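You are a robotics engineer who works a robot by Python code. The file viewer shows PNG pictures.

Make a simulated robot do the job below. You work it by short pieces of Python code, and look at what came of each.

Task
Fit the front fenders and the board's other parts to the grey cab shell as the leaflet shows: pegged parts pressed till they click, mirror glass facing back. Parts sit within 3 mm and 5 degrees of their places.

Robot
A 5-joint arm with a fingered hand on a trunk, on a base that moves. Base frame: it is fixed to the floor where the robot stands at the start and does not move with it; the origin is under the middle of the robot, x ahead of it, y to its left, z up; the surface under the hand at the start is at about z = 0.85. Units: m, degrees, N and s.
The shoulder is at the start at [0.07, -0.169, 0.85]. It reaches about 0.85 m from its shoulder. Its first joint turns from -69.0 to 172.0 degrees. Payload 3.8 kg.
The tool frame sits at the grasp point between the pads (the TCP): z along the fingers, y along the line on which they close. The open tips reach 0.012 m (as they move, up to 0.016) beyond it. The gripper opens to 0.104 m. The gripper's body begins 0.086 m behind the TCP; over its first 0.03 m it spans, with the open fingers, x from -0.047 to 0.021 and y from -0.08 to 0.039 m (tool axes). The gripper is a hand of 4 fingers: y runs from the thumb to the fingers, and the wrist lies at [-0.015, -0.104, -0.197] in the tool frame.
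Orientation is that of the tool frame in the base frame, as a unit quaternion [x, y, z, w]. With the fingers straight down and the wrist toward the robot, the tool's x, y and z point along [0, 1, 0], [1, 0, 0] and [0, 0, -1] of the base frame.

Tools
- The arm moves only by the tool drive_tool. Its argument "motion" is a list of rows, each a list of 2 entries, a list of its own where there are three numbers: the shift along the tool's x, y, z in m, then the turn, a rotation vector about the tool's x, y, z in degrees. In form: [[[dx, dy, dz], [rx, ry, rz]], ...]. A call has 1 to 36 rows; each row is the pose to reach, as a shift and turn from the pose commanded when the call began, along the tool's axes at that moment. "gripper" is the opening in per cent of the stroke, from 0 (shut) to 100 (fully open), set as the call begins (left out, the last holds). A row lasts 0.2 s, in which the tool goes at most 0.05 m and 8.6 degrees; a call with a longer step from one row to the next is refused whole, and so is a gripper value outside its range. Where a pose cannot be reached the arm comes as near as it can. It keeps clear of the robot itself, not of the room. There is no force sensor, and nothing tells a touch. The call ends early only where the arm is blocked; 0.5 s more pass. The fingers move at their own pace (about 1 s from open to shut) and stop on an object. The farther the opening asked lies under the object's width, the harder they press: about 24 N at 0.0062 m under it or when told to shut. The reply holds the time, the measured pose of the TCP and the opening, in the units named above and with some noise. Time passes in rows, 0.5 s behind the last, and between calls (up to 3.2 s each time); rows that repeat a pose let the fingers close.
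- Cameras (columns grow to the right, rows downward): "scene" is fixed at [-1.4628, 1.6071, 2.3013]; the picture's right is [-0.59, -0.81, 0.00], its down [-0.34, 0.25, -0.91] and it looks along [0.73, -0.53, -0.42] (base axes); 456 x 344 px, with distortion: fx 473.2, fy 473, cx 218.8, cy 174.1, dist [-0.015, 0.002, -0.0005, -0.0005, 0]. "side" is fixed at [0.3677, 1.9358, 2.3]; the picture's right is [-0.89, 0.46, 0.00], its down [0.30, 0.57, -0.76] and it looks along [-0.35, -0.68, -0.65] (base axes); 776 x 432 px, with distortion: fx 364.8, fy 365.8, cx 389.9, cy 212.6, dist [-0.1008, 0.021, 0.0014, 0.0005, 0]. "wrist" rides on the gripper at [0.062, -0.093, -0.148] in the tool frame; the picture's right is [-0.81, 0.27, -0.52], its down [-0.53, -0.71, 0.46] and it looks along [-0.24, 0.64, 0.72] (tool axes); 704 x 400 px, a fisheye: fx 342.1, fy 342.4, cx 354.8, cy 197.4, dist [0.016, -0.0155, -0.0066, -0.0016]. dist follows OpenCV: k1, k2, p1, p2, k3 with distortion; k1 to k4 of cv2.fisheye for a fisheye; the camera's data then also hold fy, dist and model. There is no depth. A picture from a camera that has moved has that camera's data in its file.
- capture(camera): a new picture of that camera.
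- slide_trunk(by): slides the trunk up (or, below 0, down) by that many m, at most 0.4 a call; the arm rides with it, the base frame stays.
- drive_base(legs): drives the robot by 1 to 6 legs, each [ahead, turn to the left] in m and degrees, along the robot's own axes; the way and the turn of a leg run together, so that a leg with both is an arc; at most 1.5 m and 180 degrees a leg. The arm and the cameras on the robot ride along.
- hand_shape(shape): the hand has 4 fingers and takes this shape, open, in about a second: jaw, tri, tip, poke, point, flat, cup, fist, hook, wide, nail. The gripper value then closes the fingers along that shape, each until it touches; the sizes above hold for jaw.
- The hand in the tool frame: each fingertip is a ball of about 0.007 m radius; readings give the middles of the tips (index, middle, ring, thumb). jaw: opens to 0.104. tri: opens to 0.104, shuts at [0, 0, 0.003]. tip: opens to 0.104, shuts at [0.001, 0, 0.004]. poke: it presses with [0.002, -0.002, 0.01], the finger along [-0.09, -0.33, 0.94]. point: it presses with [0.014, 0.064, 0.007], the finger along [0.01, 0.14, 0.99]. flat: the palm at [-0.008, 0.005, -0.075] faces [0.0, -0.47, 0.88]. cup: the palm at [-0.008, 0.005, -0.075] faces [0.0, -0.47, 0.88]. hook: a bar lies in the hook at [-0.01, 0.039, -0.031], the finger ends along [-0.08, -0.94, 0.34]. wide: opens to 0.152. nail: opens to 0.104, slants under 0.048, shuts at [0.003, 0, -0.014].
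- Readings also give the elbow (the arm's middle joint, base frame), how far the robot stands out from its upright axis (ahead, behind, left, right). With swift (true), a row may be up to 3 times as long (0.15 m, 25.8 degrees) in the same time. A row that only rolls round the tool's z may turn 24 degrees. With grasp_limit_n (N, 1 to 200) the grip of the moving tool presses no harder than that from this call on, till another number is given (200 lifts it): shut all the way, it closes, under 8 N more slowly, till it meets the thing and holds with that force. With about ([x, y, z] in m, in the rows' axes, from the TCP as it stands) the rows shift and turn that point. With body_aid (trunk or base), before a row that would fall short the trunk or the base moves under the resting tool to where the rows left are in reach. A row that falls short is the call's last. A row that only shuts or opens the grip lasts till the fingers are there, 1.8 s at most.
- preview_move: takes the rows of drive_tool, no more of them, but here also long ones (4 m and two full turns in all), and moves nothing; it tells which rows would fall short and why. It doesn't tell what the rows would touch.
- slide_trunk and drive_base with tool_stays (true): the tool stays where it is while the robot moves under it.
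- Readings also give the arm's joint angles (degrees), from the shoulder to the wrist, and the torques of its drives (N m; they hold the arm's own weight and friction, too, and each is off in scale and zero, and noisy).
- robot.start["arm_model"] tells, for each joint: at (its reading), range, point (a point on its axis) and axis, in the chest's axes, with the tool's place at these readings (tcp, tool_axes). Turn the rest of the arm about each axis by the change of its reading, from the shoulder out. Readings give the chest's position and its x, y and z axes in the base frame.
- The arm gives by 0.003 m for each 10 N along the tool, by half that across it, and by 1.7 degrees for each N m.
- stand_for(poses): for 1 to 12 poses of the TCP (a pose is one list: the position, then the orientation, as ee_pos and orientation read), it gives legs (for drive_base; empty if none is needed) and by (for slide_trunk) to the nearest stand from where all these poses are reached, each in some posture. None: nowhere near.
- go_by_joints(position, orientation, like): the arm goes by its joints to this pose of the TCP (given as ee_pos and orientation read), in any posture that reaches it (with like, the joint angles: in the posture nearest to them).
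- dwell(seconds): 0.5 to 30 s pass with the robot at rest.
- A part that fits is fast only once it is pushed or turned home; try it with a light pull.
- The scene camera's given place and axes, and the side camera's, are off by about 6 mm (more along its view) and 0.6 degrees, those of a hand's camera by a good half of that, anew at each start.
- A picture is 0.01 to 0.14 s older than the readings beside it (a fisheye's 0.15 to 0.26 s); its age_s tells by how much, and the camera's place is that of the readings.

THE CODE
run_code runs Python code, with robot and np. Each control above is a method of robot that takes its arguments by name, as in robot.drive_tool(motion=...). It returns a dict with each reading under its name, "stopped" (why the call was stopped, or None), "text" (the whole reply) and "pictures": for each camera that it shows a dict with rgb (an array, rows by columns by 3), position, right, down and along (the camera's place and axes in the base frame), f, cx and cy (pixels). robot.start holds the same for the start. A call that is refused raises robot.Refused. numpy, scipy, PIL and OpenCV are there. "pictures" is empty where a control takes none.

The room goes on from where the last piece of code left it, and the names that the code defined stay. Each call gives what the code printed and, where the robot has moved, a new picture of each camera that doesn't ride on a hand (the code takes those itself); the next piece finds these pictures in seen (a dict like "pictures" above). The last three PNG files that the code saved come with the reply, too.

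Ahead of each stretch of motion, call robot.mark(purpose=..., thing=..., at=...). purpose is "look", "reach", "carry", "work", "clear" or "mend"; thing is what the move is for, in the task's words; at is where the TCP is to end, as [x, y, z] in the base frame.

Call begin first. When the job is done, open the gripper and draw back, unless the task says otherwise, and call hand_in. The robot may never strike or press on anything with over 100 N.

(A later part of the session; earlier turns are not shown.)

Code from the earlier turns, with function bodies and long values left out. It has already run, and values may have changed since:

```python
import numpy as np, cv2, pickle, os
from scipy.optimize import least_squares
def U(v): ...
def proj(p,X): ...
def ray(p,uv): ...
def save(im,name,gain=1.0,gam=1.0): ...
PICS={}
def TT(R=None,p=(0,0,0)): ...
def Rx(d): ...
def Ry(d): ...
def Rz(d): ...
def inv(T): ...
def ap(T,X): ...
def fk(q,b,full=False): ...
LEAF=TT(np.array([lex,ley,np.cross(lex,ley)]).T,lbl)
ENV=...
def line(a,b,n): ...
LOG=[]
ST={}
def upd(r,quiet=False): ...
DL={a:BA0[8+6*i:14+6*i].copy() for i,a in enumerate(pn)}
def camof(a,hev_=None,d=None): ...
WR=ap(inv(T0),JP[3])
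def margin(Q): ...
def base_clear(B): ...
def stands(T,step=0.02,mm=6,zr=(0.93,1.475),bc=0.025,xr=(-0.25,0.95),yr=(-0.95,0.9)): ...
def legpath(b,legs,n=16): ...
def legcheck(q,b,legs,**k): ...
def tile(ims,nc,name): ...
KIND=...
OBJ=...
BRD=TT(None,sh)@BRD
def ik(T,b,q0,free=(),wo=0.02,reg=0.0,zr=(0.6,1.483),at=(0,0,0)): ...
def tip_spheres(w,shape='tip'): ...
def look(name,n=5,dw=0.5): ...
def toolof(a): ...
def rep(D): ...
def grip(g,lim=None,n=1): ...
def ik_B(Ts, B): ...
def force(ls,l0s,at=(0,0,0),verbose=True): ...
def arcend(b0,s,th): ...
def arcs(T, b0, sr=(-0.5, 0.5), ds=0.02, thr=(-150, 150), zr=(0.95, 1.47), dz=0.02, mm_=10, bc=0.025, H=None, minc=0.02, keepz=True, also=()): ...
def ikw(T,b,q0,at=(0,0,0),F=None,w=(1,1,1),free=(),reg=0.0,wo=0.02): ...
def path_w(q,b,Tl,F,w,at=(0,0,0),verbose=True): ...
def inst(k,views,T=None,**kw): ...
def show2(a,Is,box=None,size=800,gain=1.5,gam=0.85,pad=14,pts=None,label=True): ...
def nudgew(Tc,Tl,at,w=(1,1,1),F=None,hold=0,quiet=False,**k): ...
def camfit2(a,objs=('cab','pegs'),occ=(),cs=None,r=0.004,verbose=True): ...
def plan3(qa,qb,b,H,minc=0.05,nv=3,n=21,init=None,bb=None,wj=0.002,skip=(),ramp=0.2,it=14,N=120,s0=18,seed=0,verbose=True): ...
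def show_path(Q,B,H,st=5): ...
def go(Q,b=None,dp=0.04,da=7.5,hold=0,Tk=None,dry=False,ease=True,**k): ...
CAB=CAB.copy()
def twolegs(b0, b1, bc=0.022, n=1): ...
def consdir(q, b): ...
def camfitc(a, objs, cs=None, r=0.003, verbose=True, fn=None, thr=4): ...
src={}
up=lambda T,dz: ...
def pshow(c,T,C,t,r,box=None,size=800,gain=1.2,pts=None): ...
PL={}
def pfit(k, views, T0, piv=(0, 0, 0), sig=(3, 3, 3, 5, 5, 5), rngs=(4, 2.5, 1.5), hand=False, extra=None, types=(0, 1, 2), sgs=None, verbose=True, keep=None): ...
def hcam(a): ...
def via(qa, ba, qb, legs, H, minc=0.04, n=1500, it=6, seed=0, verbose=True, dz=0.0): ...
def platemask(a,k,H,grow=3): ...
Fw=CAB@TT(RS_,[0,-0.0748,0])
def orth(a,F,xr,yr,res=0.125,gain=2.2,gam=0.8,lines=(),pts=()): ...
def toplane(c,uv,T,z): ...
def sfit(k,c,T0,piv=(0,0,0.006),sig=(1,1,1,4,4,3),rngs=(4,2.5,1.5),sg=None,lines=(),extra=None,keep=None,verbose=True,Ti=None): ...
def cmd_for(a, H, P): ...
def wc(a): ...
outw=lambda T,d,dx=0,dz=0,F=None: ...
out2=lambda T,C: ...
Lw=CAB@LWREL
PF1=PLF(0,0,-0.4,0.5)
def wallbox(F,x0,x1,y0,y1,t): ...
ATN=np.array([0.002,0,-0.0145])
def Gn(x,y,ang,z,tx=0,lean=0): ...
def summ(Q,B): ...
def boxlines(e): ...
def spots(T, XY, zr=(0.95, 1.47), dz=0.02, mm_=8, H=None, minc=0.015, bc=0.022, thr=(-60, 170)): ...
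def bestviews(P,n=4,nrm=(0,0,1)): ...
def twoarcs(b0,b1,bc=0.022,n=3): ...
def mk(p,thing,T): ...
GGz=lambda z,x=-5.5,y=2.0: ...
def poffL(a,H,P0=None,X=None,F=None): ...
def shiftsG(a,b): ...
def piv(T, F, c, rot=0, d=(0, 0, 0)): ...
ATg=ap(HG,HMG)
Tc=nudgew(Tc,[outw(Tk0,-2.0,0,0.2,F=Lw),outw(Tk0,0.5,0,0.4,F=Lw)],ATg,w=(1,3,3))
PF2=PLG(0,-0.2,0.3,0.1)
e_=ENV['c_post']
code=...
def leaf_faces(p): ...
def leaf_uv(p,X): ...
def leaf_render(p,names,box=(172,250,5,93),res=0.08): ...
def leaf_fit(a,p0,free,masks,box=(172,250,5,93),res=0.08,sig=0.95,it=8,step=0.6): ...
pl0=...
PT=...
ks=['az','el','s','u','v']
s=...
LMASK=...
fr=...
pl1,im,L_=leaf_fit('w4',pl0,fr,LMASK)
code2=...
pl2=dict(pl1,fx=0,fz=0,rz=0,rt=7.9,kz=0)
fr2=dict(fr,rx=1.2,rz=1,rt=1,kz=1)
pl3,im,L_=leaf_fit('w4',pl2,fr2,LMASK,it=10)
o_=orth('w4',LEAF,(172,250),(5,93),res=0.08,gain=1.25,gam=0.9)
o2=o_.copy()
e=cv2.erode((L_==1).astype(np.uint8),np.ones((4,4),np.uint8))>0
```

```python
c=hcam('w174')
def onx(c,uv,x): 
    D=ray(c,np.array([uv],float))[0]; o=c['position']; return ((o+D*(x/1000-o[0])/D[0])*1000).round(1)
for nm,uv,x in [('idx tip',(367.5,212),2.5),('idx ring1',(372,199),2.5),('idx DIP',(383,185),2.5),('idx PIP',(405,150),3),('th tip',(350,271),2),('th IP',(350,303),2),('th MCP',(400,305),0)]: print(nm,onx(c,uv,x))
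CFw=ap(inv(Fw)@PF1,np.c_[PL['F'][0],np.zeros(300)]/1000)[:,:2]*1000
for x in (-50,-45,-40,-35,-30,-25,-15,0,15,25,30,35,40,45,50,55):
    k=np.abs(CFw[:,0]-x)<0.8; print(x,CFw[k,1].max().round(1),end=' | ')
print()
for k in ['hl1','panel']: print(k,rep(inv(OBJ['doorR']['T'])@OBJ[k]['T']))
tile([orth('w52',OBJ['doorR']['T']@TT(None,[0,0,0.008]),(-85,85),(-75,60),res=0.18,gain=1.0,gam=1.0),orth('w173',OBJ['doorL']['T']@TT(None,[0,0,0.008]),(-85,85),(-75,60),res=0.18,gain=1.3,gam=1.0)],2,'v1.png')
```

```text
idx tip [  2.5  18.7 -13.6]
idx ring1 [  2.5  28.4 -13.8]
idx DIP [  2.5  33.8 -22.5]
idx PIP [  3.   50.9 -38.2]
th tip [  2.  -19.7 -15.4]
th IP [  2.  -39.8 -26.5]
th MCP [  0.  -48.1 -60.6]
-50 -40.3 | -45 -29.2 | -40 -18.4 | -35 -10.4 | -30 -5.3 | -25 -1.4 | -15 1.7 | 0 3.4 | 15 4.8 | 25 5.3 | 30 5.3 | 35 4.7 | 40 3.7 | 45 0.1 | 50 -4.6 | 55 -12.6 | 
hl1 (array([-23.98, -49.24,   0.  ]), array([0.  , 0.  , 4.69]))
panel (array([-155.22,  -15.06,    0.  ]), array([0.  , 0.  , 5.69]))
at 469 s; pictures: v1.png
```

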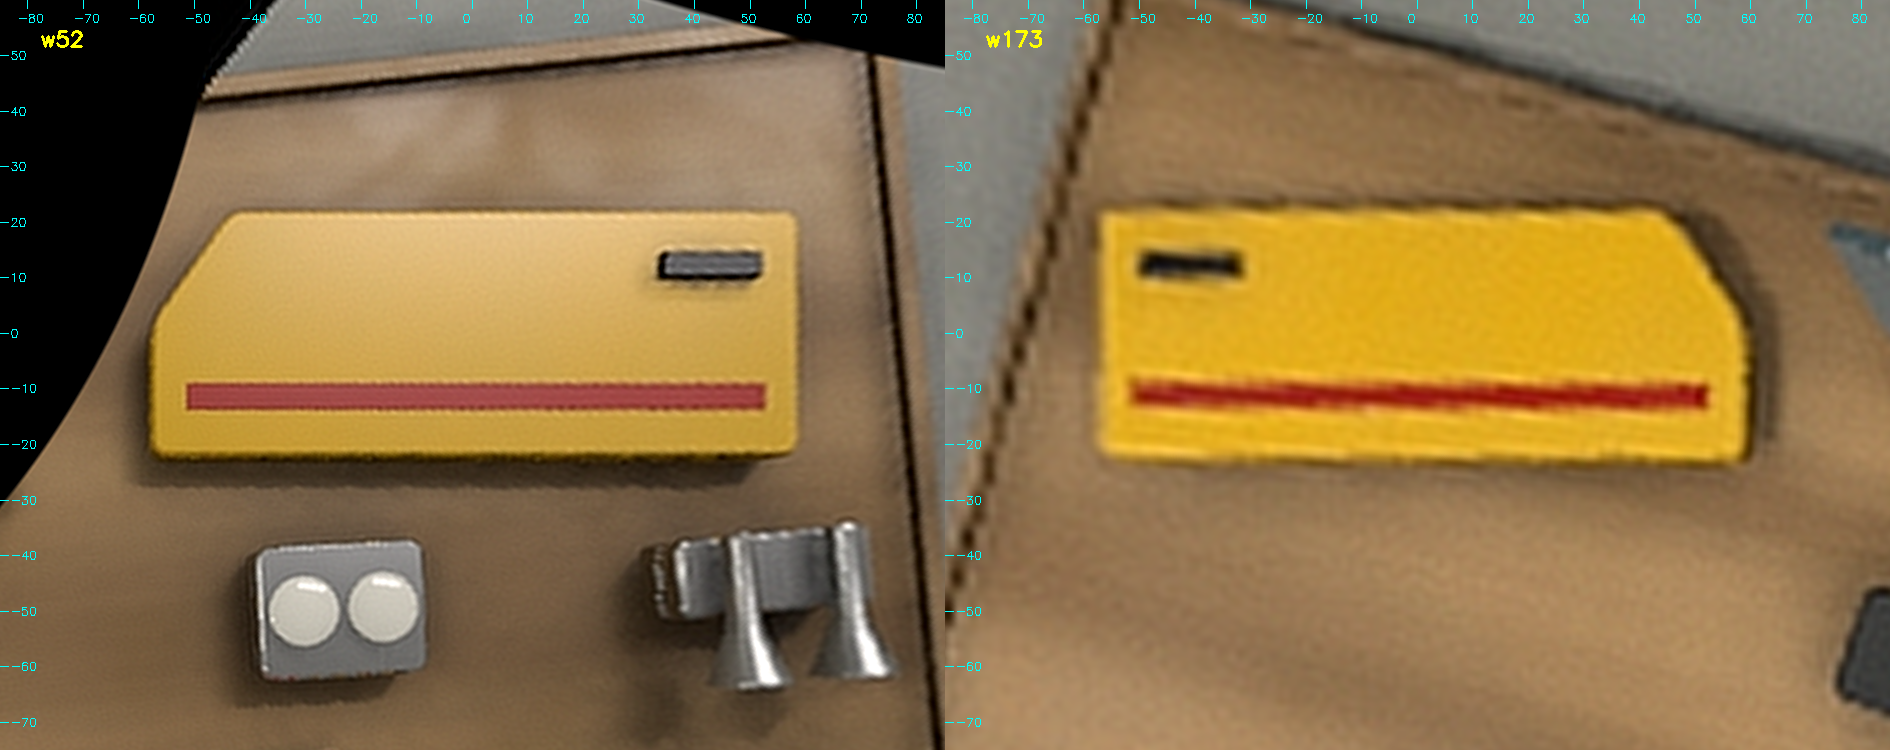

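```python
def nail_spheres(w):
    S=tip_spheres(w,'nail'); S=S[(S[:,2]<-0.045)|((np.abs(S[:,0]+0.02)<0.016)&(S[:,3]==0.0095))]; h=w/2+0.007; L=[]
    for P in line([0.0025,h,-0.0138],[0.0025,h+0.015,-0.0225],4): L.append([*P,0.0068])
    for P in line([0.0025,h+0.015,-0.0225],[0.004,h*0.6+0.035,-0.04],4)[1:]: L.append([*P,0.0085])
    for P in line([0.004,h*0.6+0.035,-0.04],[0.01,0.012,-0.07],4)[1:]: L.append([*P,0.0095])
    for P,r in zip(line([0.002,-h-0.001,-0.015],[0.002,-h-0.021,-0.0265],5),(0.0075,0.0083,0.0085,0.009,0.01)): L.append([*P,r])
    for P,r in zip(line([0.002,-h-0.021,-0.0265],[0,-h*0.5-0.039,-0.0606],4)[1:],(0.0105,0.012,0.014)): L.append([*P,r])
    return np.r_[S,L]
def polyplate(V,t,r,rc=1.5,n=300):
    V=np.array(V,float); P=[]
    for i in range(len(V)):
        a,b_,c_=V[i-1],V[i],V[(i+1)%len(V)]; u,v=U(a-b_),U(c_-b_); d=rc/np.tan(np.arccos(u@v)/2); P+=[b_+u*d,b_+(u+v)*d*0.27,b_+v*d]
    P=np.array(P+[P[0]]); s=np.r_[0,np.cumsum(np.linalg.norm(np.diff(P,axis=0),axis=1))]; x=np.linspace(0,s[-1],n,endpoint=False); return np.c_[np.interp(x,s,P[:,0]),np.interp(x,s,P[:,1])],t,r
def area_(C): return 0.5*np.sum(C[:,0]*np.roll(C[:,1],-1)-np.roll(C[:,0],-1)*C[:,1])
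VD=[(-58.1,-21.94),(58.1,-21.94),(58.1,21.94),(-43.5,21.94),(-58.1,1.6)]
CD,_,_=polyplate(VD,8.2,1.0)
if np.sign(area_(CD))!=np.sign(area_(PL['F'][0])): CD=CD[::-1].copy()
PL['DR']=(CD,8.2,1.0,PL['F'][3]); PL['DL']=((CD*[-1,1])[::-1].copy(),8.2,1.0,PL['F'][3])
TDR=OBJ['doorR']['T'].copy(); GD=Gn(-41.5,0,173,6.6); HD0=inv(GD)
PDR=lambda gap=0,dx=0,dz=0,rot=0,tilt=0,yaw=0: Fw@TT(Rx(tilt)@Ry(yaw)@Rz(rot),[dx/1000,(31+dz)/1000,gap/1000])
Tpick=TDR@GD; Tplace=PDR(3)@GD
b0=ST['b'].copy()
for T_ in (Tpick,Tplace):
    a=spots(T_,[b0[:2]],dz=0.03,mm_=6)
    for r in a: print('  ',r[:5].round(0),r[7:9].round(2),margin(r[:5]).round(0),consdir(r[:5],r[5:9])[0],'bc %.3f'%base_clear(r[5:9])[0])
    print()
```

```text
[ -57.  108.   55.   92. -131.] [15.12  1.23] [9.] [-0.86 -0.21 -0.47] bc 0.054
   [ -54.  112.   57.   93. -128.] [11.98  1.2 ] [12.] [-0.86 -0.21 -0.46] bc 0.054
   [ -51.  115.   58.   94. -125.] [9.76 1.17] [15.] [-0.86 -0.21 -0.46] bc 0.054
   [ -47.  118.   59.   96. -123.] [8.19 1.14] [19.] [-0.86 -0.21 -0.47] bc 0.054
   [ -44.  119.   59.   98. -120.] [7.19 1.11] [17.] [0.85 0.22 0.48] bc 0.054
   [ -41.  121.   58.  101. -117.] [6.64 1.08] [14.] [0.84 0.23 0.49] bc 0.054
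   [ -38.  122.   57.  104. -115.] [6.53 1.05] [11.] [0.83 0.25 0.5 ] bc 0.054
   [ -35.  123.   55.  107. -112.] [6.83 1.02] [8.] [0.81 0.27 0.52] bc 0.054
at 469 s; pictures: none, as the robot has not moved
```

```python
def pairspots(Tpick,Tplace,b0,XY,n=6,mm_=8):
    Rp=spots(Tpick,XY,mm_=mm_); Rl=spots(Tplace,XY,mm_=mm_); out=[]
    for i in range(len(XY)):
        a,b_=Rp[Rp[:,9]==i],Rl[Rl[:,9]==i]
        if len(a) and len(b_):
            c=np.abs(a[:,None,8]-b_[None,:,8])/0.15+np.abs(a[:,None,7]-b_[None,:,7])/45+np.abs(a[:,8]-b0[3])[:,None]/0.15+np.abs(a[:,7]-b0[2])[:,None]/90+0.1*np.maximum(14-margin(a[:,:5]),0)[:,None]+0.1*np.maximum(14-margin(b_[:,:5]),0)[None]+np.abs(a[:,None,:5]-b_[None,:,:5]).max(2)/120; u,v=np.unravel_index(c.argmin(),c.shape)
            out.append([c[u,v]+np.linalg.norm(a[u,5:7]-b0[:2])/0.15,a[u],b_[v]])
    out.sort(key=lambda o:o[0]); out=out[:3*n]
    for o in out:
        l=twolegs(b0,o[1][5:9]); o.append(l[0][1] if l else None); o[0]+=(l[0][0] if l else 99)-np.linalg.norm(o[1][5:7]-b0[:2])/0.15
    out.sort(key=lambda o:o[0])
    for c,a,b_,l in out[:n]: print(round(c,2),a[:5].round(0),a[5:9].round(2),'|',b_[:5].round(0),b_[7:9].round(2),l)
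    return Rp,Rl,out
XY=np.array([(x,y) for x in np.arange(-0.1,0.30,0.03) for y in np.arange(-0.35,0.6,0.04)])
Rp,Rl,out=pairspots(Tpick,Tplace,b0,XY)
summ(Rp[:,:5],Rp[:,5:9]); summ(Rl[:,:5],Rl[:,5:9])
R1=arcs(Tpick,b0,sr=(-0.3,0.3),ds=0.05,dz=0.04,mm_=8,minc=0.015)
for s in np.unique(R1[:,9]):
    r=R1[R1[:,9]==s]; r=r[np.argsort(r[:,8])]; r=r[np.unique(np.linspace(0,len(r)-1,3).astype(int))]
    print(np.c_[r[:,:5].round(0),r[:,5:].round(2),margin(r[:,:5]).round(0)])
```

```text
6.08 [ 20.  38.  61. -74.  74.] [ 0.05 -0.19 87.21  1.33] | [ -54.   70.   25.   95. -127.] [63.55  1.33] [[-0.254, 6.2], [0.0, 30.8]]
6.14 [ 14.  38.  61. -71.  81.] [ 0.08 -0.19 90.94  1.37] | [ -55.   64.   26.   93. -132.] [66.92  1.37] [[-0.238, 17.9], [0.0, 22.9]]
6.24 [ 10.  38.  44. -59.  94.] [  0.14  -0.23 104.5    1.45] | [ -54.   46.   23.   89. -139.] [79.92  1.45] [[-0.259, 51.2], [0.0, 3.1]]
6.27 [ 11.  36.  98. -99.  73.] [ 0.11 -0.11 78.51  1.25] | [ -52.  102.   60.   81. -122.] [28.44  1.25] [[-0.154, 6.5], [0.0, 21.8]]
6.33 [ 11.  37.  76. -81.  77.] [ 0.08 -0.15 84.52  1.33] | [ -57.   80.   42.   86. -129.] [50.34  1.33] [[-0.204, 6.3], [0.0, 28.0]]
6.36 [ 18.  37.  75. -83.  70.] [ 0.05 -0.15 80.94  1.29] | [ -54.   81.   31.   95. -125.] [52.9   1.29] [[-0.223, -6.1], [0.0, 36.8]]
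4173
 x -0.1 0.23 y -0.35 0.57 th -21.0 130.0 z 0.95 1.47
1629
 x -0.07 0.26 y -0.35 0.05 th 2.0 84.0 z 0.95 1.47
[[  33.     42.     78.   -103.     68.      0.1    -0.26   90.64    1.15   -0.3    40.42   12.  ]
 [  21.     39.     63.    -81.     80.      0.12   -0.27   95.97    1.31   -0.3    45.75   34.  ]
 [  17.     39.     28.    -52.     94.      0.15   -0.27  110.39    1.46   -0.3    60.17   16.  ]]
[[  25.     39.     86.   -103.     70.      0.11   -0.22   86.52    1.19   -0.25   36.3    12.  ]
 [  12.     38.     69.    -80.     85.      0.13   -0.22   94.29    1.35   -0.25   44.07   35.  ]
 [   8.     37.     42.    -57.     97.      0.15   -0.22  106.67    1.47   -0.25   56.45   30.  ]]
[[  16.     37.     94.   -101.     74.      0.12   -0.17   83.93    1.23   -0.2    33.7    14.  ]
 [   5.     37.     80.    -84.     86.      0.14   -0.17   90.94    1.35   -0.2    40.71   31.  ]
 [  -1.     36.     57.    -62.    100.      0.16   -0.17  103.35    1.47   -0.2    53.12   45.  ]]
[[  10.     36.    104.   -105.     75.      0.14   -0.12   80.79    1.23   -0.15   30.57   10.  ]
 [  -2.     37.     90.    -87.     88.      0.15   -0.12   88.43    1.35   -0.15   38.21   28.  ]
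 [ -10.     36.     68.    -66.    104.      0.17   -0.13  101.69    1.47   -0.15   51.47   49.  ]]
[[  -1.     36.    109.   -102.     81.      0.16   -0.08   80.46    1.27   -0.1    30.24   13.  ]
 [ -13.     38.     93.    -82.     97.      0.17   -0.08   90.86    1.39   -0.1    40.64   33.  ]
 [ -20.     37.     77.    -67.    109.      0.18   -0.08  101.59    1.47   -0.1    51.37   46.  ]]
[[  -8.     37.    118.   -104.     84.      0.18   -0.03   78.73    1.27   -0.05   28.5    11.  ]
 [ -23.     39.    101.    -83.    103.      0.19   -0.03   90.7     1.39   -0.05   40.48   32.  ]
 [ -30.     38.     85.    -67.    118.      0.19   -0.03  103.58    1.47   -0.05   53.35   36.  ]]
at 469 s; pictures: none, as the robot has not moved
```

```python
for z in (1.45,1.39,1.33):
    r=Rl[np.abs(Rl[:,8]-z)<0.005]; r=r[np.argsort(-r[:,2])][:4]
    for x in r: print(x[:5].round(0),x[5:9].round(2),margin(x[:5]).round(0),consdir(x[:5],x[5:9]))
TDL=OBJ['doorL']['T'].copy()
PDL=lambda gap=0,dx=0,dz=0,rot=0,tilt=0,yaw=0: Lw@TT(Rx(tilt)@Ry(yaw)@Rz(rot),[dx/1000,(31+dz)/1000,gap/1000])
for G_ in (Gn(41,0,180,6.6),Gn(41,0,187,6.6)):
    Q_,B_=stands(TDL@G_,mm=3,bc=0.015); summ(Q_,B_); print(ap(TDL@G_,WR))
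    if len(Q_): 
        o=np.argsort(-margin(Q_))[:3]; print(np.c_[Q_[o].round(0),B_[o].round(2),margin(Q_[o]).round(0),base_clear(B_[o]).round(3)])
```

```text
[ -58.   69.   80.   44. -133.] [ 0.17 -0.35 59.58  1.45] [8.] (array([-0.56, -0.41, -0.72]), array([-0.11, -0.04,  0.29]))
[ -56.   68.   72.   49. -131.] [ 0.14 -0.35 62.66  1.45] [10.] (array([-0.51, -0.42, -0.75]), array([-0.12, -0.02,  0.26]))
[ -57.   66.   67.   56. -133.] [ 0.14 -0.31 62.03  1.45] [9.] (array([-0.53, -0.42, -0.74]), array([-0.12,  0.01,  0.24]))
[ -54.   65.   62.   57. -130.] [ 0.11 -0.35 66.9   1.45] [12.] (array([-0.46, -0.43, -0.77]), array([-0.14,  0.01,  0.23]))
[ -58.   85.  104.   28. -130.] [ 0.23 -0.35 43.18  1.39] [8.] (array([0.82, 0.27, 0.51]), array([ 0.12,  0.18, -0.36]))
[ -57.   85.   99.   32. -128.] [ 0.2  -0.35 44.98  1.39] [9.] (array([0.77, 0.29, 0.56]), array([ 0.14,  0.14, -0.33]))
[ -58.   86.   95.   37. -130.] [ 0.2  -0.31 41.88  1.39] [8.] (array([0.79, 0.29, 0.55]), array([ 0.14,  0.11, -0.3 ]))
[ -55.   84.   93.   37. -126.] [ 0.17 -0.35 47.22  1.39] [11.] (array([0.73, 0.32, 0.61]), array([ 0.15,  0.11, -0.3 ]))
[ -54.   98.  118.   21. -124.] [ 0.26 -0.35 32.42  1.33] [12.] (array([0.88, 0.21, 0.43]), array([ 0.16,  0.3 , -0.35]))
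[ -54.  100.  114.   26. -126.] [ 0.26 -0.31 28.12  1.33] [12.] (array([0.87, 0.21, 0.44]), array([ 0.17,  0.23, -0.31]))
[ -52.   98.  112.   25. -122.] [ 0.23 -0.35 34.12  1.33] [14.] (array([0.85, 0.23, 0.48]), array([ 0.17,  0.24, -0.32]))
[ -55.  103.  110.   32. -127.] [ 0.26 -0.27 24.25  1.33] [11.] (array([-0.87, -0.21, -0.45]), array([-0.18, -0.17,  0.27]))
0
[1.0535 0.4182 1.0458]
644
 x 0.31 0.71 y 0.75 1.08 th -13.0 42.0 z 0.99 1.47
[1.0447 0.4277 1.0458]
[[ 15.     32.     44.    -83.    122.      0.7     0.93   -5.85    1.45   32.      0.022]
 [ 11.     29.     48.    -85.    127.      0.7     0.89   -3.71    1.47   30.      0.036]
 [ 16.     31.     44.    -85.    124.      0.67    0.91   -3.42    1.45   30.      0.055]]
at 469 s; pictures: none, as the robot has not moved
```

```python
r=Rp[Rp[:,3]>0]; summ(r[:,:5],r[:,5:9])
if len(r):
    o=np.argsort(np.linalg.norm(r[:,5:7]-b0[:2],axis=1)+np.abs(r[:,8]-1.3)*0.3)[:10]; print(np.c_[r[o,:5].round(0),r[o,5:9].round(2)])
for xy in [(0.175,-0.08),(0.16,-0.12)]:
    print(xy)
    for T_,zr in ((Tpick,(1.2,1.47)),(Tplace,(1.1,1.47))):
        for r in spots(T_,[xy],zr=zr,dz=0.05,mm_=6): print('  ',r[:5].round(0),r[7:9].round(2),margin(r[:5]).round(0),consdir(r[:5],r[5:9]),'bc %.3f'%base_clear(r[5:9])[0])
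        print()
```

```text
39
 x -0.1 0.08 y 0.33 0.57 th 51.0 89.0 z 1.31 1.47
[[-38.    45.    29.     2.   113.    -0.04   0.33  89.11   1.47]
 [-51.    53.    41.     1.   123.    -0.07   0.37  84.68   1.41]
 [-57.    57.    38.     6.   131.    -0.1    0.37  87.     1.37]
 [-40.    48.    33.     5.   109.    -0.04   0.41  79.71   1.45]
 [-47.    51.    31.     9.   118.    -0.07   0.41  83.73   1.41]
 [-55.    64.    51.     0.   122.    -0.07   0.45  70.36   1.37]
 [-36.    47.    36.     4.    99.    -0.01   0.45  71.52   1.47]
 [-44.    52.    39.     5.   110.    -0.04   0.45  74.35   1.43]
 [-51.    57.    39.     7.   118.    -0.07   0.45  76.24   1.39]
 [-56.    61.    36.    12.   125.    -0.1    0.45  77.94   1.35]]
(0.175, -0.08)
   [-19.  37.  77. -67. 109.] [101.25   1.47] [47.] (array([-0.11,  0.99, -0.09]), array([ 0.06, -0.01,  0.08])) bc 0.058
   [-16.  38.  88. -77. 102.] [94.84  1.42] [38.] (array([-0.01, -1.  ,  0.01]), array([-0.07,  0.03, -0.07])) bc 0.059
   [-13.  38.  97. -86.  96.] [89.62  1.37] [29.] (array([-0.13, -0.99, -0.07]), array([-0.08,  0.05, -0.07])) bc 0.054
   [ -8.  37. 105. -95.  89.] [85.41  1.32] [20.] (array([-0.25, -0.96, -0.14]), array([-0.08,  0.07, -0.06])) bc 0.052
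   [  -2.   37.  111. -103.   83.] [82.1   1.27] [12.] (array([-0.35, -0.92, -0.2 ]), array([-0.08,  0.08, -0.06])) bc 0.052

   [ -60.   96.   64.   76. -133.] [27.73  1.32] [6.] (array([0.81, 0.26, 0.52]), array([ 0.17, -0.07, -0.17])) bc 0.083
   [ -55.  106.   70.   75. -127.] [19.76  1.27] [11.] (array([-0.83, -0.24, -0.5 ]), array([-0.2 ,  0.04,  0.14])) bc 0.087
   [ -49.  113.   73.   77. -123.] [14.84  1.22] [17.] (array([-0.83, -0.24, -0.51]), array([-0.22,  0.02,  0.11])) bc 0.092
   [ -44.  117.   75.   79. -118.] [11.79  1.17] [22.] (array([-0.81, -0.25, -0.52]), array([-0.23,  0.01,  0.08])) bc 0.092
   [ -38.  120.   75.   83. -113.] [10.09  1.12] [27.] (array([-0.79, -0.28, -0.55]), array([-0.25,  0.  ,  0.04])) bc 0.092

(0.16, -0.12)
   [-11.  37.  68. -65. 103.] [100.83   1.47] [50.] (array([ 0.01, -1.  ,  0.03]), array([-0.05,  0.03, -0.08])) bc 0.079
   [ -9.  37.  80. -75.  98.] [95.18  1.42] [40.] (array([-0.09, -0.99, -0.04]), array([-0.06,  0.04, -0.07])) bc 0.079
   [ -5.  37.  89. -84.  92.] [90.59  1.37] [31.] (array([-0.2 , -0.97, -0.11]), array([-0.07,  0.06, -0.07])) bc 0.075
   [ -1.  37.  97. -93.  87.] [86.89  1.32] [22.] (array([-0.29, -0.94, -0.17]), array([-0.07,  0.07, -0.06])) bc 0.073
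   [   4.   37.  103. -101.   81.] [83.97  1.27] [14.] (array([-0.38, -0.9 , -0.22]), array([-0.07,  0.09, -0.05])) bc 0.072

   [ -58.   97.   69.   71. -130.] [28.84  1.32] [8.] (array([0.8 , 0.27, 0.54]), array([ 0.18, -0.04, -0.18])) bc 0.103
   [ -52.  106.   75.   70. -124.] [21.73  1.27] [14.] (array([-0.81, -0.25, -0.53]), array([-0.2 ,  0.02,  0.15])) bc 0.106
   [ -47.  113.   78.   72. -120.] [17.18  1.22] [19.] (array([-0.8 , -0.26, -0.54]), array([-0.22, -0.  ,  0.11])) bc 0.110
   [ -41.  117.   79.   74. -115.] [14.29  1.17] [25.] (array([-0.78, -0.28, -0.56]), array([-0.24, -0.01,  0.08])) bc 0.113
   [ -36.  120.   80.   78. -110.] [12.67  1.12] [27.] (array([-0.74, -0.31, -0.59]), array([-0.25, -0.02,  0.04])) bc 0.113
at 469 s; pictures: none, as the robot has not moved
```

```python
def arcto(T,b0,s,th0,q0,at,z=None):
    # the turn of an arc of length s that makes T exactly reachable
    from scipy.optimize import brentq
    z=b0[3] if z is None else z
    def B_(th): return np.r_[arcend(b0,np.array([s]),np.array([th]))[0],z]
    th=brentq(lambda t:ik_B(T,B_(t)[None])[1][0],th0-8,th0+8); b=B_(th); return [[round(s,3),round(float(th),2)]],b,ik(T,b,q0,at=at)[0]
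legs,bP,qP=arcto(Tpick,b0,-0.105,50,[-18,37,80,-68,107],ATN); print(legs,bP,qP,base_clear(legpath(b0,legs)).min())
Qret=path_w(ik(Tc,b0,ST['q'],at=ATg)[0],b0,[outw(Tc,d,F=Lw) for d in (0.3,8,20,40)],CAB,(1,1,1),at=ATg); qa=Qret[-1]
qpre=ikw(up(Tpick,60),bP,qP,at=ATN)[0]
Hv=nail_spheres(0.05)
qv,bv=via(qa,b0,qpre,legs,Hv,minc=0.05)
Q1=plan3(qa,qv,b0,nail_spheres(0.024),minc=0.04); Qall=np.r_[Qret,Q1[1:]]; show_path(Qall,b0,nail_spheres(0.024),6); print(legcheck(qv,b0,legs,H=Hv))
```

```text
[[-0.105, 49.19]] [ 0.1747 -0.085  99.414   1.456 ] [-17.7758  37.2633  79.7115 -69.9265 106.6034] 0.046996674767825763
end q [  -4.5   35.3   81.5 -109.1  -45.5] mm 0.00 deg [ 3.49  0.72 -1.02]
via cost 0.42 [ -9.  40.  90. -97.  15.] clear 0.050 tcp [ 0.763 -0.134  0.957] [0.653 0.244 0.957]
plan cost 0.21 len 0.06 (direct 0.04) minclear 0.033 mid 0.053 margin 6 self 0.118
[[  -9.      38.      81.    -106.     -45.       0.737   -0.203    0.973    0.002]
 [  -4.      35.      83.    -109.     -41.       0.737   -0.152    0.973    0.044]
 [  -5.      36.      87.    -107.     -30.       0.743   -0.137    0.974    0.057]
 [  -6.      37.      89.    -105.     -22.       0.745   -0.137    0.972    0.057]
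 [  -7.      38.      89.    -103.     -14.       0.748   -0.139    0.968    0.053]
 [  -8.      38.      89.    -101.      -6.       0.751   -0.138    0.965    0.054]
 [  -8.      39.      89.    -100.       2.       0.756   -0.134    0.961    0.058]
 [  -9.      39.      90.     -98.      12.       0.762   -0.132    0.959    0.056]]
len 0.10 {'seatB': 0.0259, 'c_floor': 0.003, 'c_rear': 0.0218, 'c_post': 0.0558, 'c_sideL': 0.0017, 'c_rpL': 0.0449, 'c_fpL': 0.0591, 'c_brkL': 0.0562, 'seatBb': 0.0402, 'dash': 0.0451, 'dashk': 0.0428, 'p_m1': 0.0577, 'a_wheel': 0.0367, 'a_F2': 0.0026, 'a_F2a': 0.0362, 'a_F2b': 0.0063} self 0.118 margin 6
({'c_rear': 0.0592, 'c_sideL': 0.0592, 'p_m1': 0.053, 'a_F2': 0.0577, 'a_F2b': 0.0532}, 0.047, array([ 0.1747, -0.085 , 99.4152,  1.456 ]))
at 469 s; pictures: none, as the robot has not moved
```

```python
mk('clear','left front fender',fk(qv,b0))
Tc=go(Qall,b0,Tk=Tc,gripper=22)
look('w187',dw=0)
mk('reach','right door',Tpick)
upd(robot.drive_base(legs=legs))
b1=ST['b'].copy()
qP,_,d_,e_=ikw(Tpick,b1,qP,at=ATN,F=BRD); print(qP,d_,e_)
qpre=ikw(up(Tpick,20),b1,qP,at=ATN)[0]; qpre2=ikw(up(Tpick,50),b1,qP,at=ATN)[0]
Q1=plan3(ST['q'],qpre2,b1,Hv,minc=0.035); Qall=np.r_[Q1,np.linspace(qpre2,qpre,5)[1:]]; show_path(Qall,b1,Hv,6)
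save(cv2.resize(PICS['w187']['rgb'],None,fx=2,fy=2,interpolation=cv2.INTER_CUBIC),'v2.png',1.3)
```

```text
rows 11 t 471.7 None q [ -9.2  39.8  89.9 -97.3  14.9] w 0.0227 tq [ 3.71  9.99  6.22 -0.15  0.15] err [-0.22  1.47 -0.63] []
t 474.2 stop None tcp [0.6469, 0.2561, 0.9576] q [ -9.1  39.7  89.8 -97.4  14.8] b [  0.1763  -0.0846 100.5503   1.4574] w 0.0227 tq [ 3.78 10.82  5.94  0.01  0.08]
[-19.0758  37.6482  79.7999 -69.7016 108.3638] 0.0002226064311957487 [-0.033  -0.4414  0.0361]
plan cost 0.26 len 0.06 (direct 0.06) minclear 0.039 mid 0.051 margin 18 self 0.128
[[ -9.     40.     90.    -97.     15.      0.647   0.255   0.958   0.062]
 [-11.     41.     91.    -95.     30.      0.649   0.254   0.95    0.063]
 [-13.     41.     91.    -93.     45.      0.651   0.256   0.941   0.064]
 [-16.     42.     91.    -90.     59.      0.653   0.257   0.931   0.066]
 [-18.     42.     92.    -88.     74.      0.654   0.257   0.922   0.061]
 [-20.     42.     92.    -85.     89.      0.654   0.256   0.914   0.054]
 [-23.     43.     92.    -82.    103.      0.655   0.256   0.905   0.045]
 [-23.     41.     88.    -76.    111.      0.656   0.257   0.884   0.025]]
len 0.09 {'bench': 0.0248, 'board': 0.0182, 'p_panel': 0.026, 'p_doorR': 0.0123, 'p_hl1': 0.0131, 'p_roof': 0.0341} self 0.127 margin 18
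at 474 s; pictures: scene, side, v2.png
```

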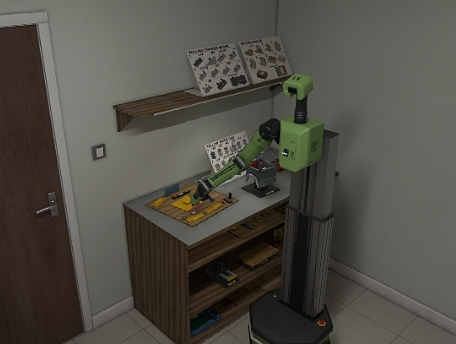

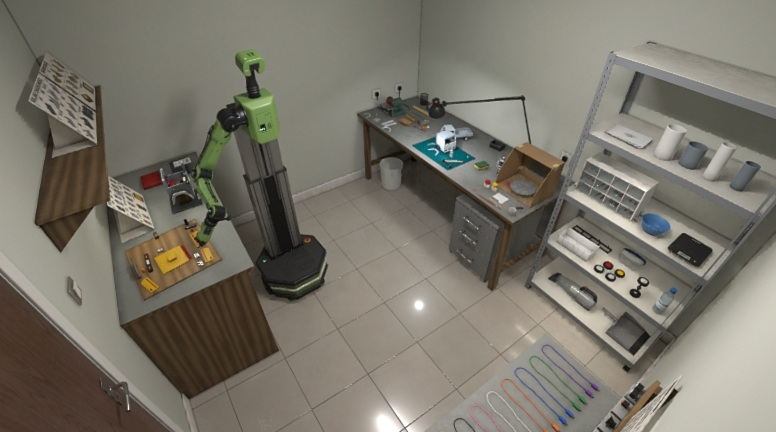

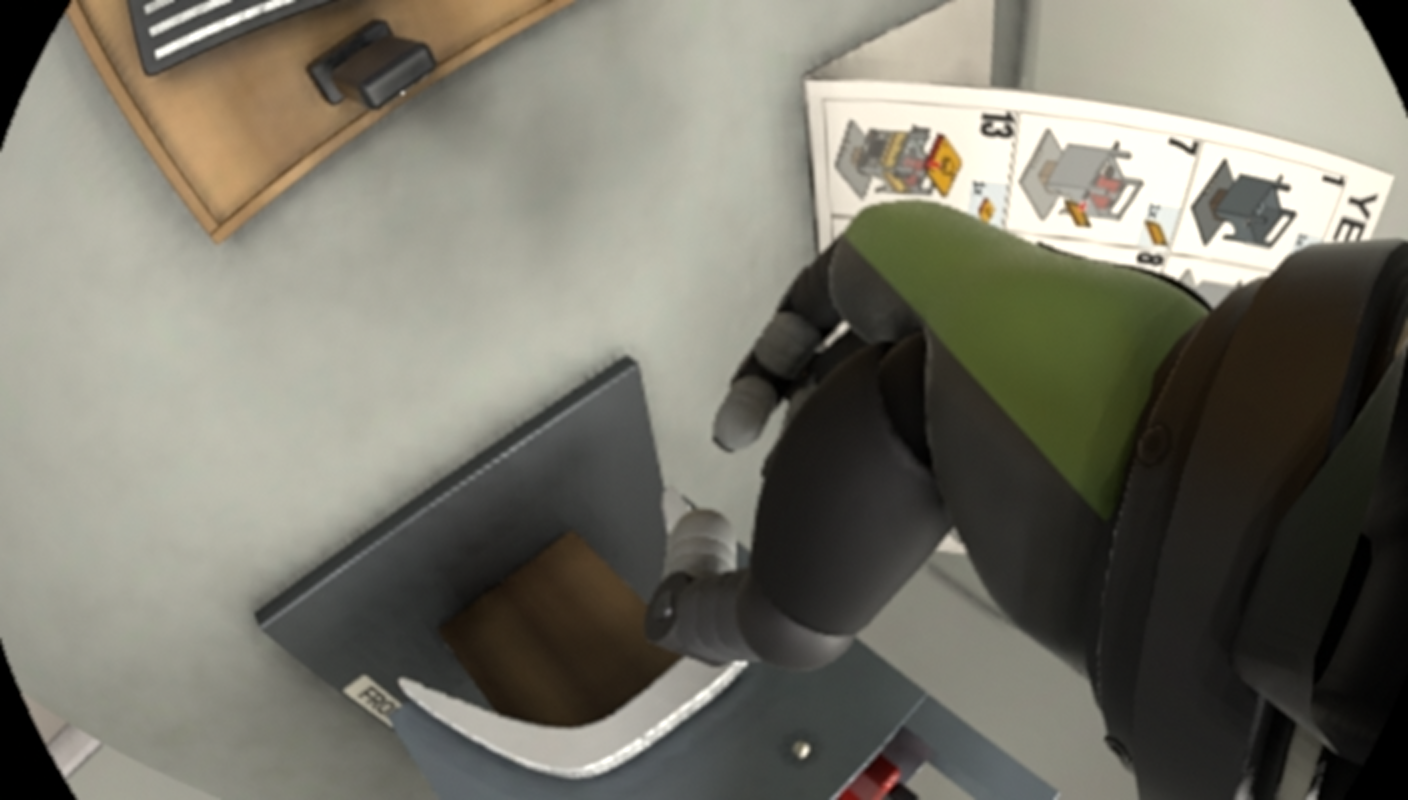

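```python
Tc=go(Qall,b1,gripper=47)
look('w188'); print(ST['r']['fingertips'],ST['r']['gripper_width'])
n_=camfitc('w188',['doorR','hl1','roof'],verbose=True)
print(rep(inv(TDR)@toolof('w188')@TT(None,ATN)))
tile([show2('w188',[inst('doorR',['w188']),inst('hl1',['w188'])],(150,90,450,390),1000,1.2,pts=ap(toolof('w188'),np.array(ST['r']['fingertips'])[[0,3]]))],1,'v1.png')
# check of the left fender from two directions
PICS['w187']['mask']=PICS['w187']['mask']*(1-platemask('w187','G',inv(toolof('w187'))@PF2,5)); camfit2('w187',['cab','pegs'])
for a in ('w186','w187'):
    P_=sfit('G',wc(a),PF2,sig=(2,2,0.01,0.01,0.01,2),sg=[-.33]*3); poffL(a,inv(toolof(a))@P_); print(U(camof(a)['position']-P_[:3,3])@Lw[:3,:3])
```

```text
rows 14 t 477.4 None q [-21.2  39.4  85.2 -73.7 109.9] w 0.0494 tq [ 0.87 10.65  5.07 -0.16  0.08] err [ 1.07 -1.93  0.64] []
[[0.0013, 0.0308, -0.0132], [-0.009, -0.0044, -0.0472], [-0.025, -0.0075, -0.0547], [0.0016, -0.0318, -0.014]] 0.0494
  doorR  w188c:663/0.41
  hl1  w188c:127/0.55
  roof  w188c:731/0.26
  cam w188c [ 0.2  0.3 -0.4 -4.  -0.7 -2.9]
(array([-40.8 ,   1.97,  26.92]), array([178.07, -10.54,   0.1 ]))
cam w187 coarse 0.75 [-1.8 -1.2 -0.1 -2.3  2.5 -0.7] [112, 26]
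 sfit n 144 med 0.15 line  d [ 0.19 -0.05  0.   -0.   -0.    0.35] sd [0.17 0.08 0.01 0.01 0.01 0.16]
w186 offset (x, up, out) mm [-0.01  0.27  0.  ] deg [-0.   -0.    0.45]
[0.3084 0.5445 0.78  ]
 sfit n 197 med 0.17 line  d [ 0.29 -0.59  0.    0.   -0.    0.07] sd [0.19 0.06 0.01 0.01 0.01 0.16]
w187 offset (x, up, out) mm [ 0.08 -0.3   0.  ] deg [ 0.   -0.    0.17]
[0.1076 0.3228 0.9403]
at 478 s; pictures: scene, side, v1.png
```

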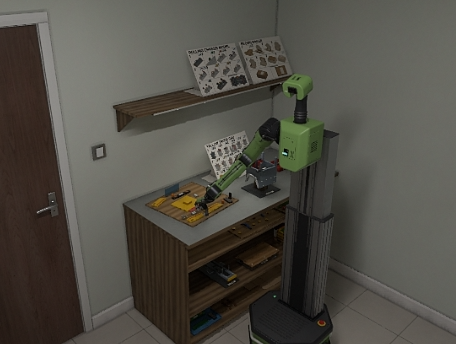

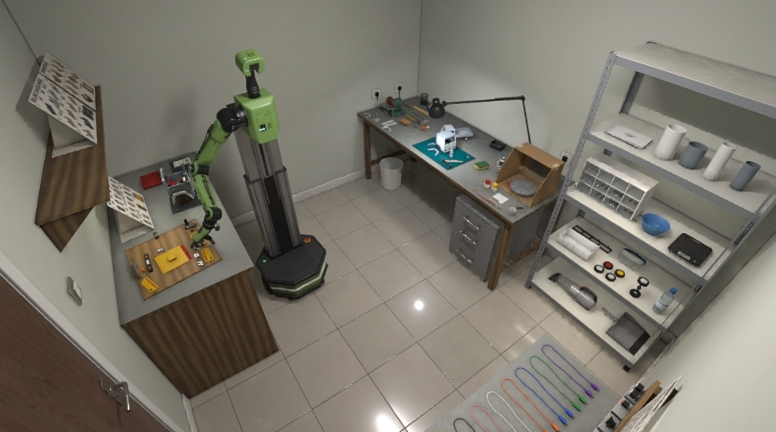

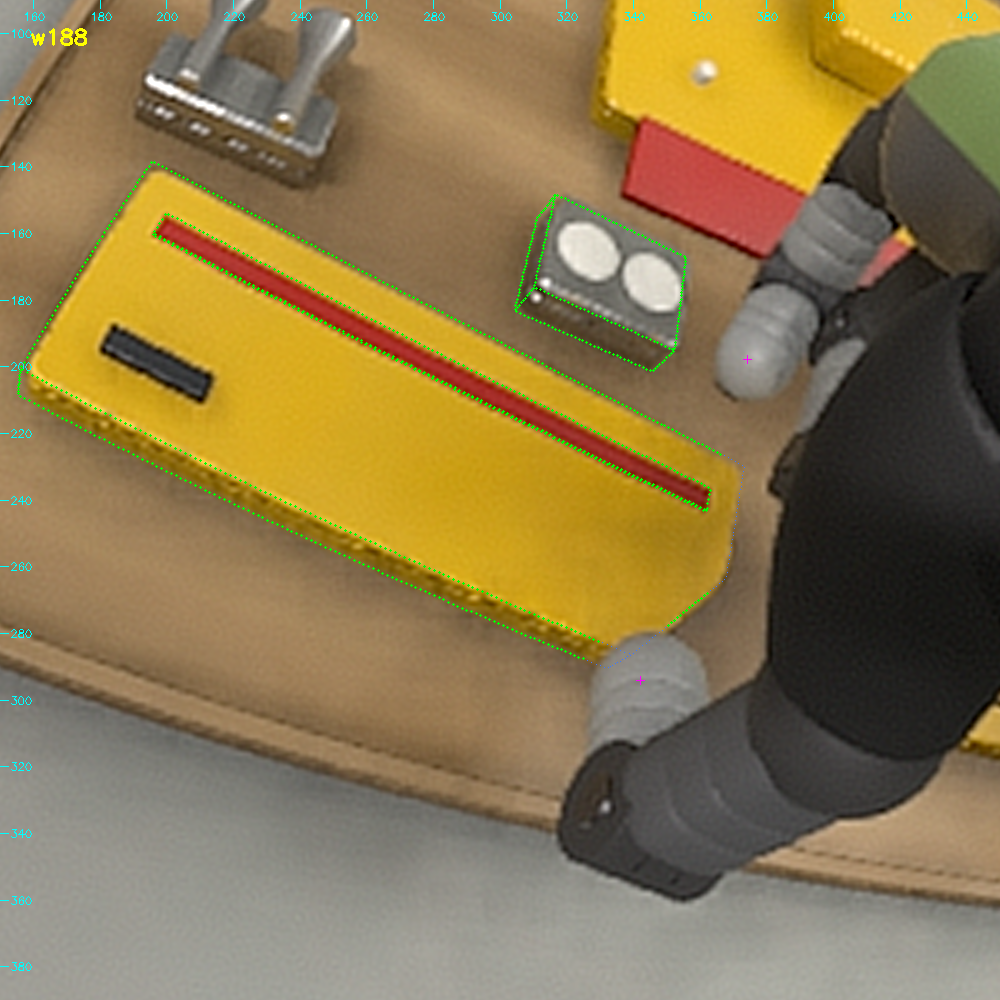

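```python
GDz=lambda z,x=-41.0,y=0.2,ang=173: Gn(x,y,ang,z)
Tc=nudgew(Tc,[cmd_for('w188',inv(GDz(z)),TDR) for z in (20,16)],ATN,w=(1,1,1),F=BRD)
look('w189'); base_=LOG[-2:]
n_=camfitc('w189',['doorR','hl1','roof'],verbose=False); print(DL['w189']*1000)
print(rep(inv(TDR)@toolof('w189')@TT(None,ATN)))
for a in ('w188','w189'): print(a,(ap(inv(TDR)@toolof(a),np.array(PICS[a]['tips'])[[0,3]])*1000).round(1))
c=hcam('w189'); print(onx(c,(375.5,196.5),2),onx(c,(344.5,294),2))
tile([show2('w189',[inst('doorR',['w189']),inst('hl1',['w189'])],(260,130,450,340),1000,1.2,pts=ap(toolof('w189'),np.array(ST['r']['fingertips'])[[0,3]]))],1,'v1.png')
```

```text
end q [-20.1  38.6  81.9 -71.1 109.3] mm 0.00 deg [-0.06 -0.86  0.07]
nudge t 479.2 None w 0.0494 tq [ 0.87 11.19  5.93  0.08  0.13] []
[-0.2049 -1.1825 -0.3098 -4.6422  0.3482 -1.3167]
(array([-40.94,  -1.2 ,  16.23]), array([178.73, -11.02,   0.27]))
w188 [[-45.1 -28.6  26.5]
 [-37.4  33.6  25.5]]
w189 [[-45.4 -31.7  15.4]
 [-37.4  30.4  15.2]]
[  2.   29.2 -16.3] [  2.  -33.1 -17.9]
at 480 s; pictures: scene, side, v1.png
```

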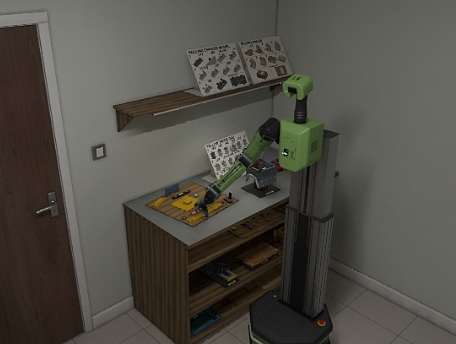

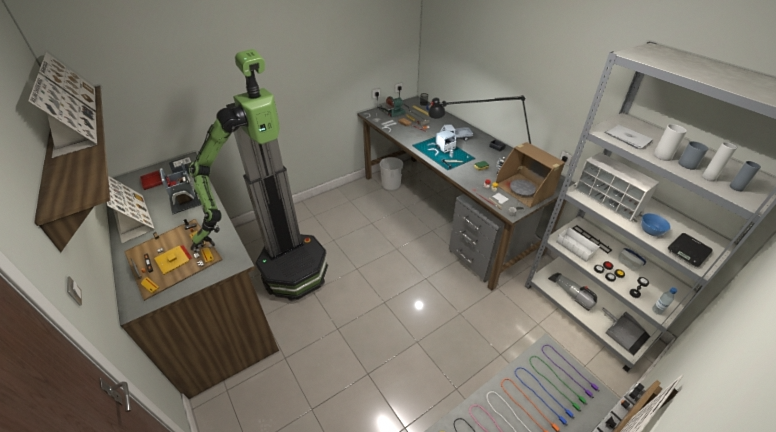

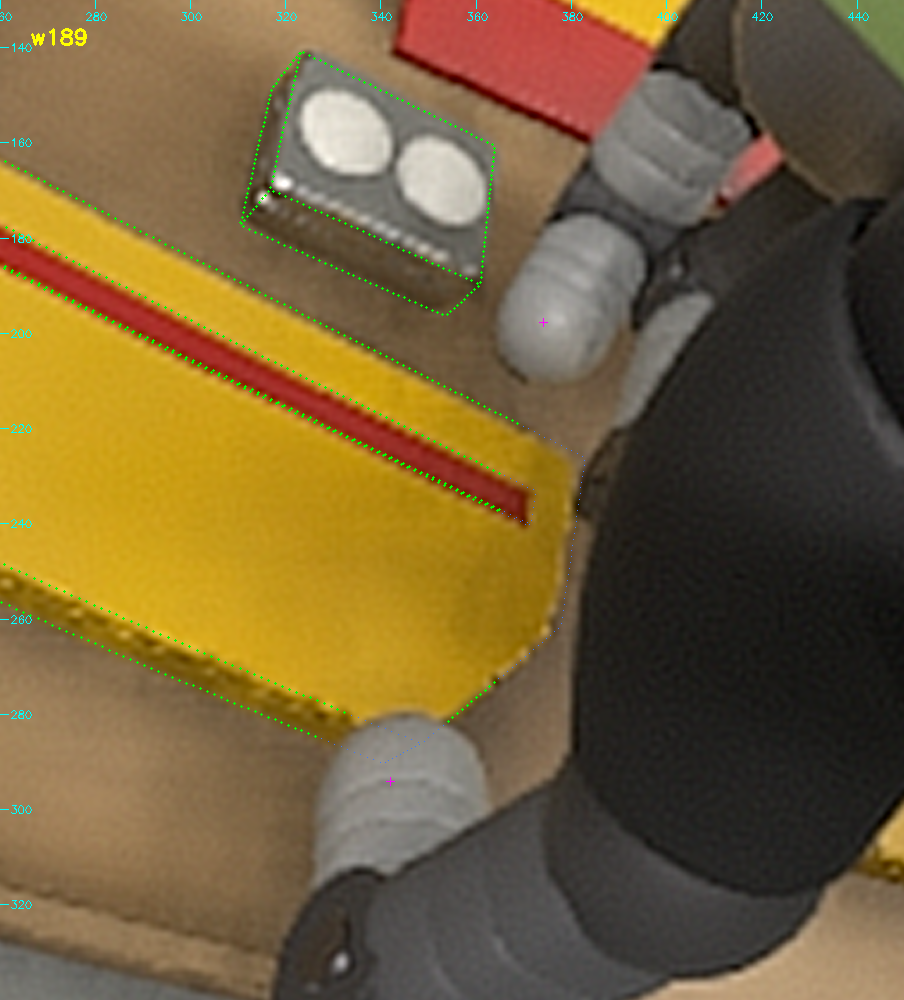

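```python
Tc=nudgew(Tc,[cmd_for('w189',inv(GDz(z,y=0.4)),TDR) for z in (15,10,6.4)],ATN,w=(1,1,1),F=BRD)
look('w190')
n_=camfitc('w190',['doorR','hl1','roof'],verbose=False); print(DL['w190']*1000)
print(rep(inv(TDR)@toolof('w190')@TT(None,ATN))); force(LOG[-2:],base_,ATN)
for a in ('w190',): print(a,(ap(inv(TDR)@toolof(a),np.array(PICS[a]['tips'])[[0,3]])*1000).round(1))
tile([show2('w190',[inst('doorR',['w190']),inst('hl1',['w190'])],(260,120,450,340),1000,1.2,pts=ap(toolof('w190'),np.array(ST['r']['fingertips'])[[0,3]]))],1,'v1.png')
```

```text
end q [-19.1  37.6  79.6 -69.5 108.3] mm 0.00 deg [-0.   -0.06  0.  ]
nudge t 480.8 None w 0.049 tq [-0.18  5.6   4.81  0.77  0.  ] []
[-0.5387 -0.0902 -0.6821 -3.3527 -1.5423 -2.1921]
(array([-41.11,   1.06,   8.66]), array([179.48, -10.58,   0.59]))
t 481.3 hand pushes (cab axes) [ -2.1   1.8 -13.2] res [ 0.12 -0.23 -0.02 -0.05  0.06]
w190 [[-46.1 -31.1   8. ]
 [-39.2  32.4   7.2]]
at 481 s; pictures: scene, side, v1.png
```

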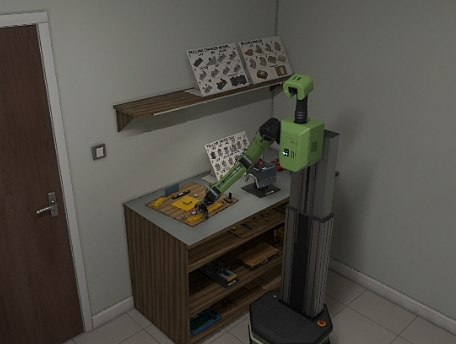

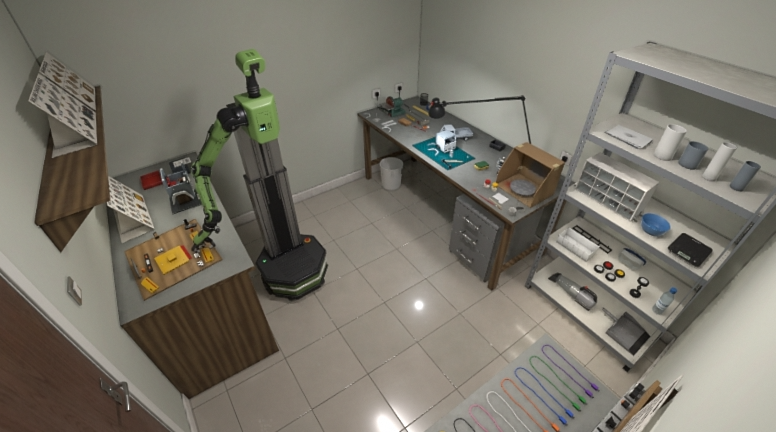

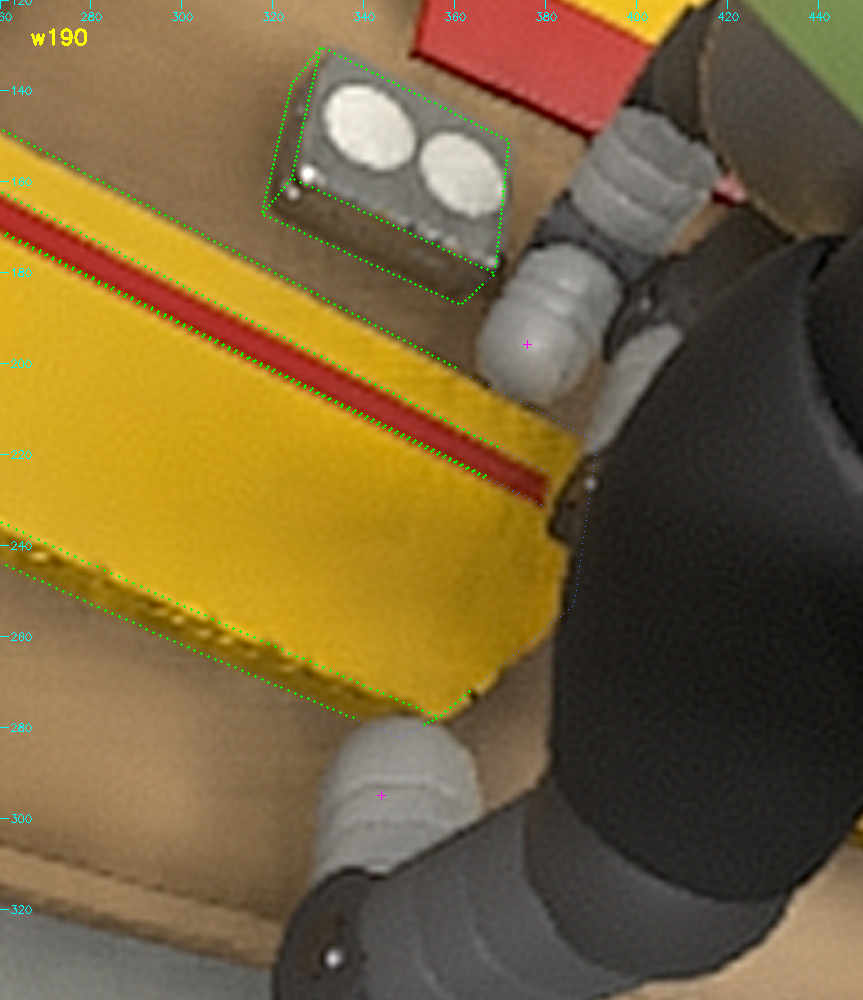

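```python
Tc=nudgew(Tc,[up(Tc,1.3)],ATN,w=(1,1,1),F=BRD)
force(LOG[-1:],base_,ATN)
grip(0,10)
look('w191',dw=0)
ENV.pop('p_doorR',None)
mk('carry','right door',Tplace)
Tc=nudgew(Tc,[up(Tc,3),up(Tc,8)],ATN,w=(1,1,1),F=BRD)
look('w192'); print(ST['r']['fingertips'],ST['r']['gripper_width'])
H0_=inv(toolof('w190'))@TDR
YS=[0.45,0.25,-0.85]
Hs={}
for a in ['w191','w192']:
    Hs[a]=pfit('DR',[a],H0_,piv=(-0.041,0,0.004),sig=(3,3,1,6,10,8),rngs=(9,5,2.5,1.5),hand=True)[0]; print(a,(ap(Hs[a],[-0.041,0,0])*1000).round(1))
tile([pshow(hcam(a),Hs[a],*PL['DR'][:3],(130,90,420,350),950,1.2) for a in Hs],2,'v1.png')
```

```text
end q [-19.2  37.7  80.  -69.7 108.4] mm 0.00 deg [-0.01 -0.1   0.01]
nudge t 481.8 None w 0.0489 tq [0.74 6.02 5.12 0.81 0.08] []
t 481.8 hand pushes (cab axes) [ -2.3   2.4 -11.3] res [ 0.1  -0.33 -0.   -0.07  0.09]
grip t 482.5 w 0.0406 tips [0.0027, 0.0272, -0.0147] [0.0007, -0.0291, -0.0148] None
end q [-20.1  38.5  82.  -71.2 109.1] mm 0.00 deg [-0.04 -0.63  0.05]
nudge t 483.4 None w 0.0399 tq [ 2.19 10.41  5.22  0.09  0.02] []
[[0.0004, 0.0269, -0.0135], [-0.0088, -0.0023, -0.0576], [-0.025, -0.0046, -0.0653], [0.0017, -0.0279, -0.0151]] 0.0399
 pfit DR ['w191'] n 226 med 0.12 score 205 d [ 0.49  1.57  1.02  0.02  0.11 -1.85] sd [0.12 0.24 0.37 0.24 0.36 0.24]
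w191 [ 2.5 -0.6 -6.9]
 pfit DR ['w192'] n 225 med 0.12 score 209 d [ 1.03  0.67  0.24  0.4   4.12 -3.46] sd [0.28 0.51 0.75 0.52 0.37 0.23]
w192 [ 2.8  0.2 -6.1]
at 484 s; pictures: scene, side, v1.png
```

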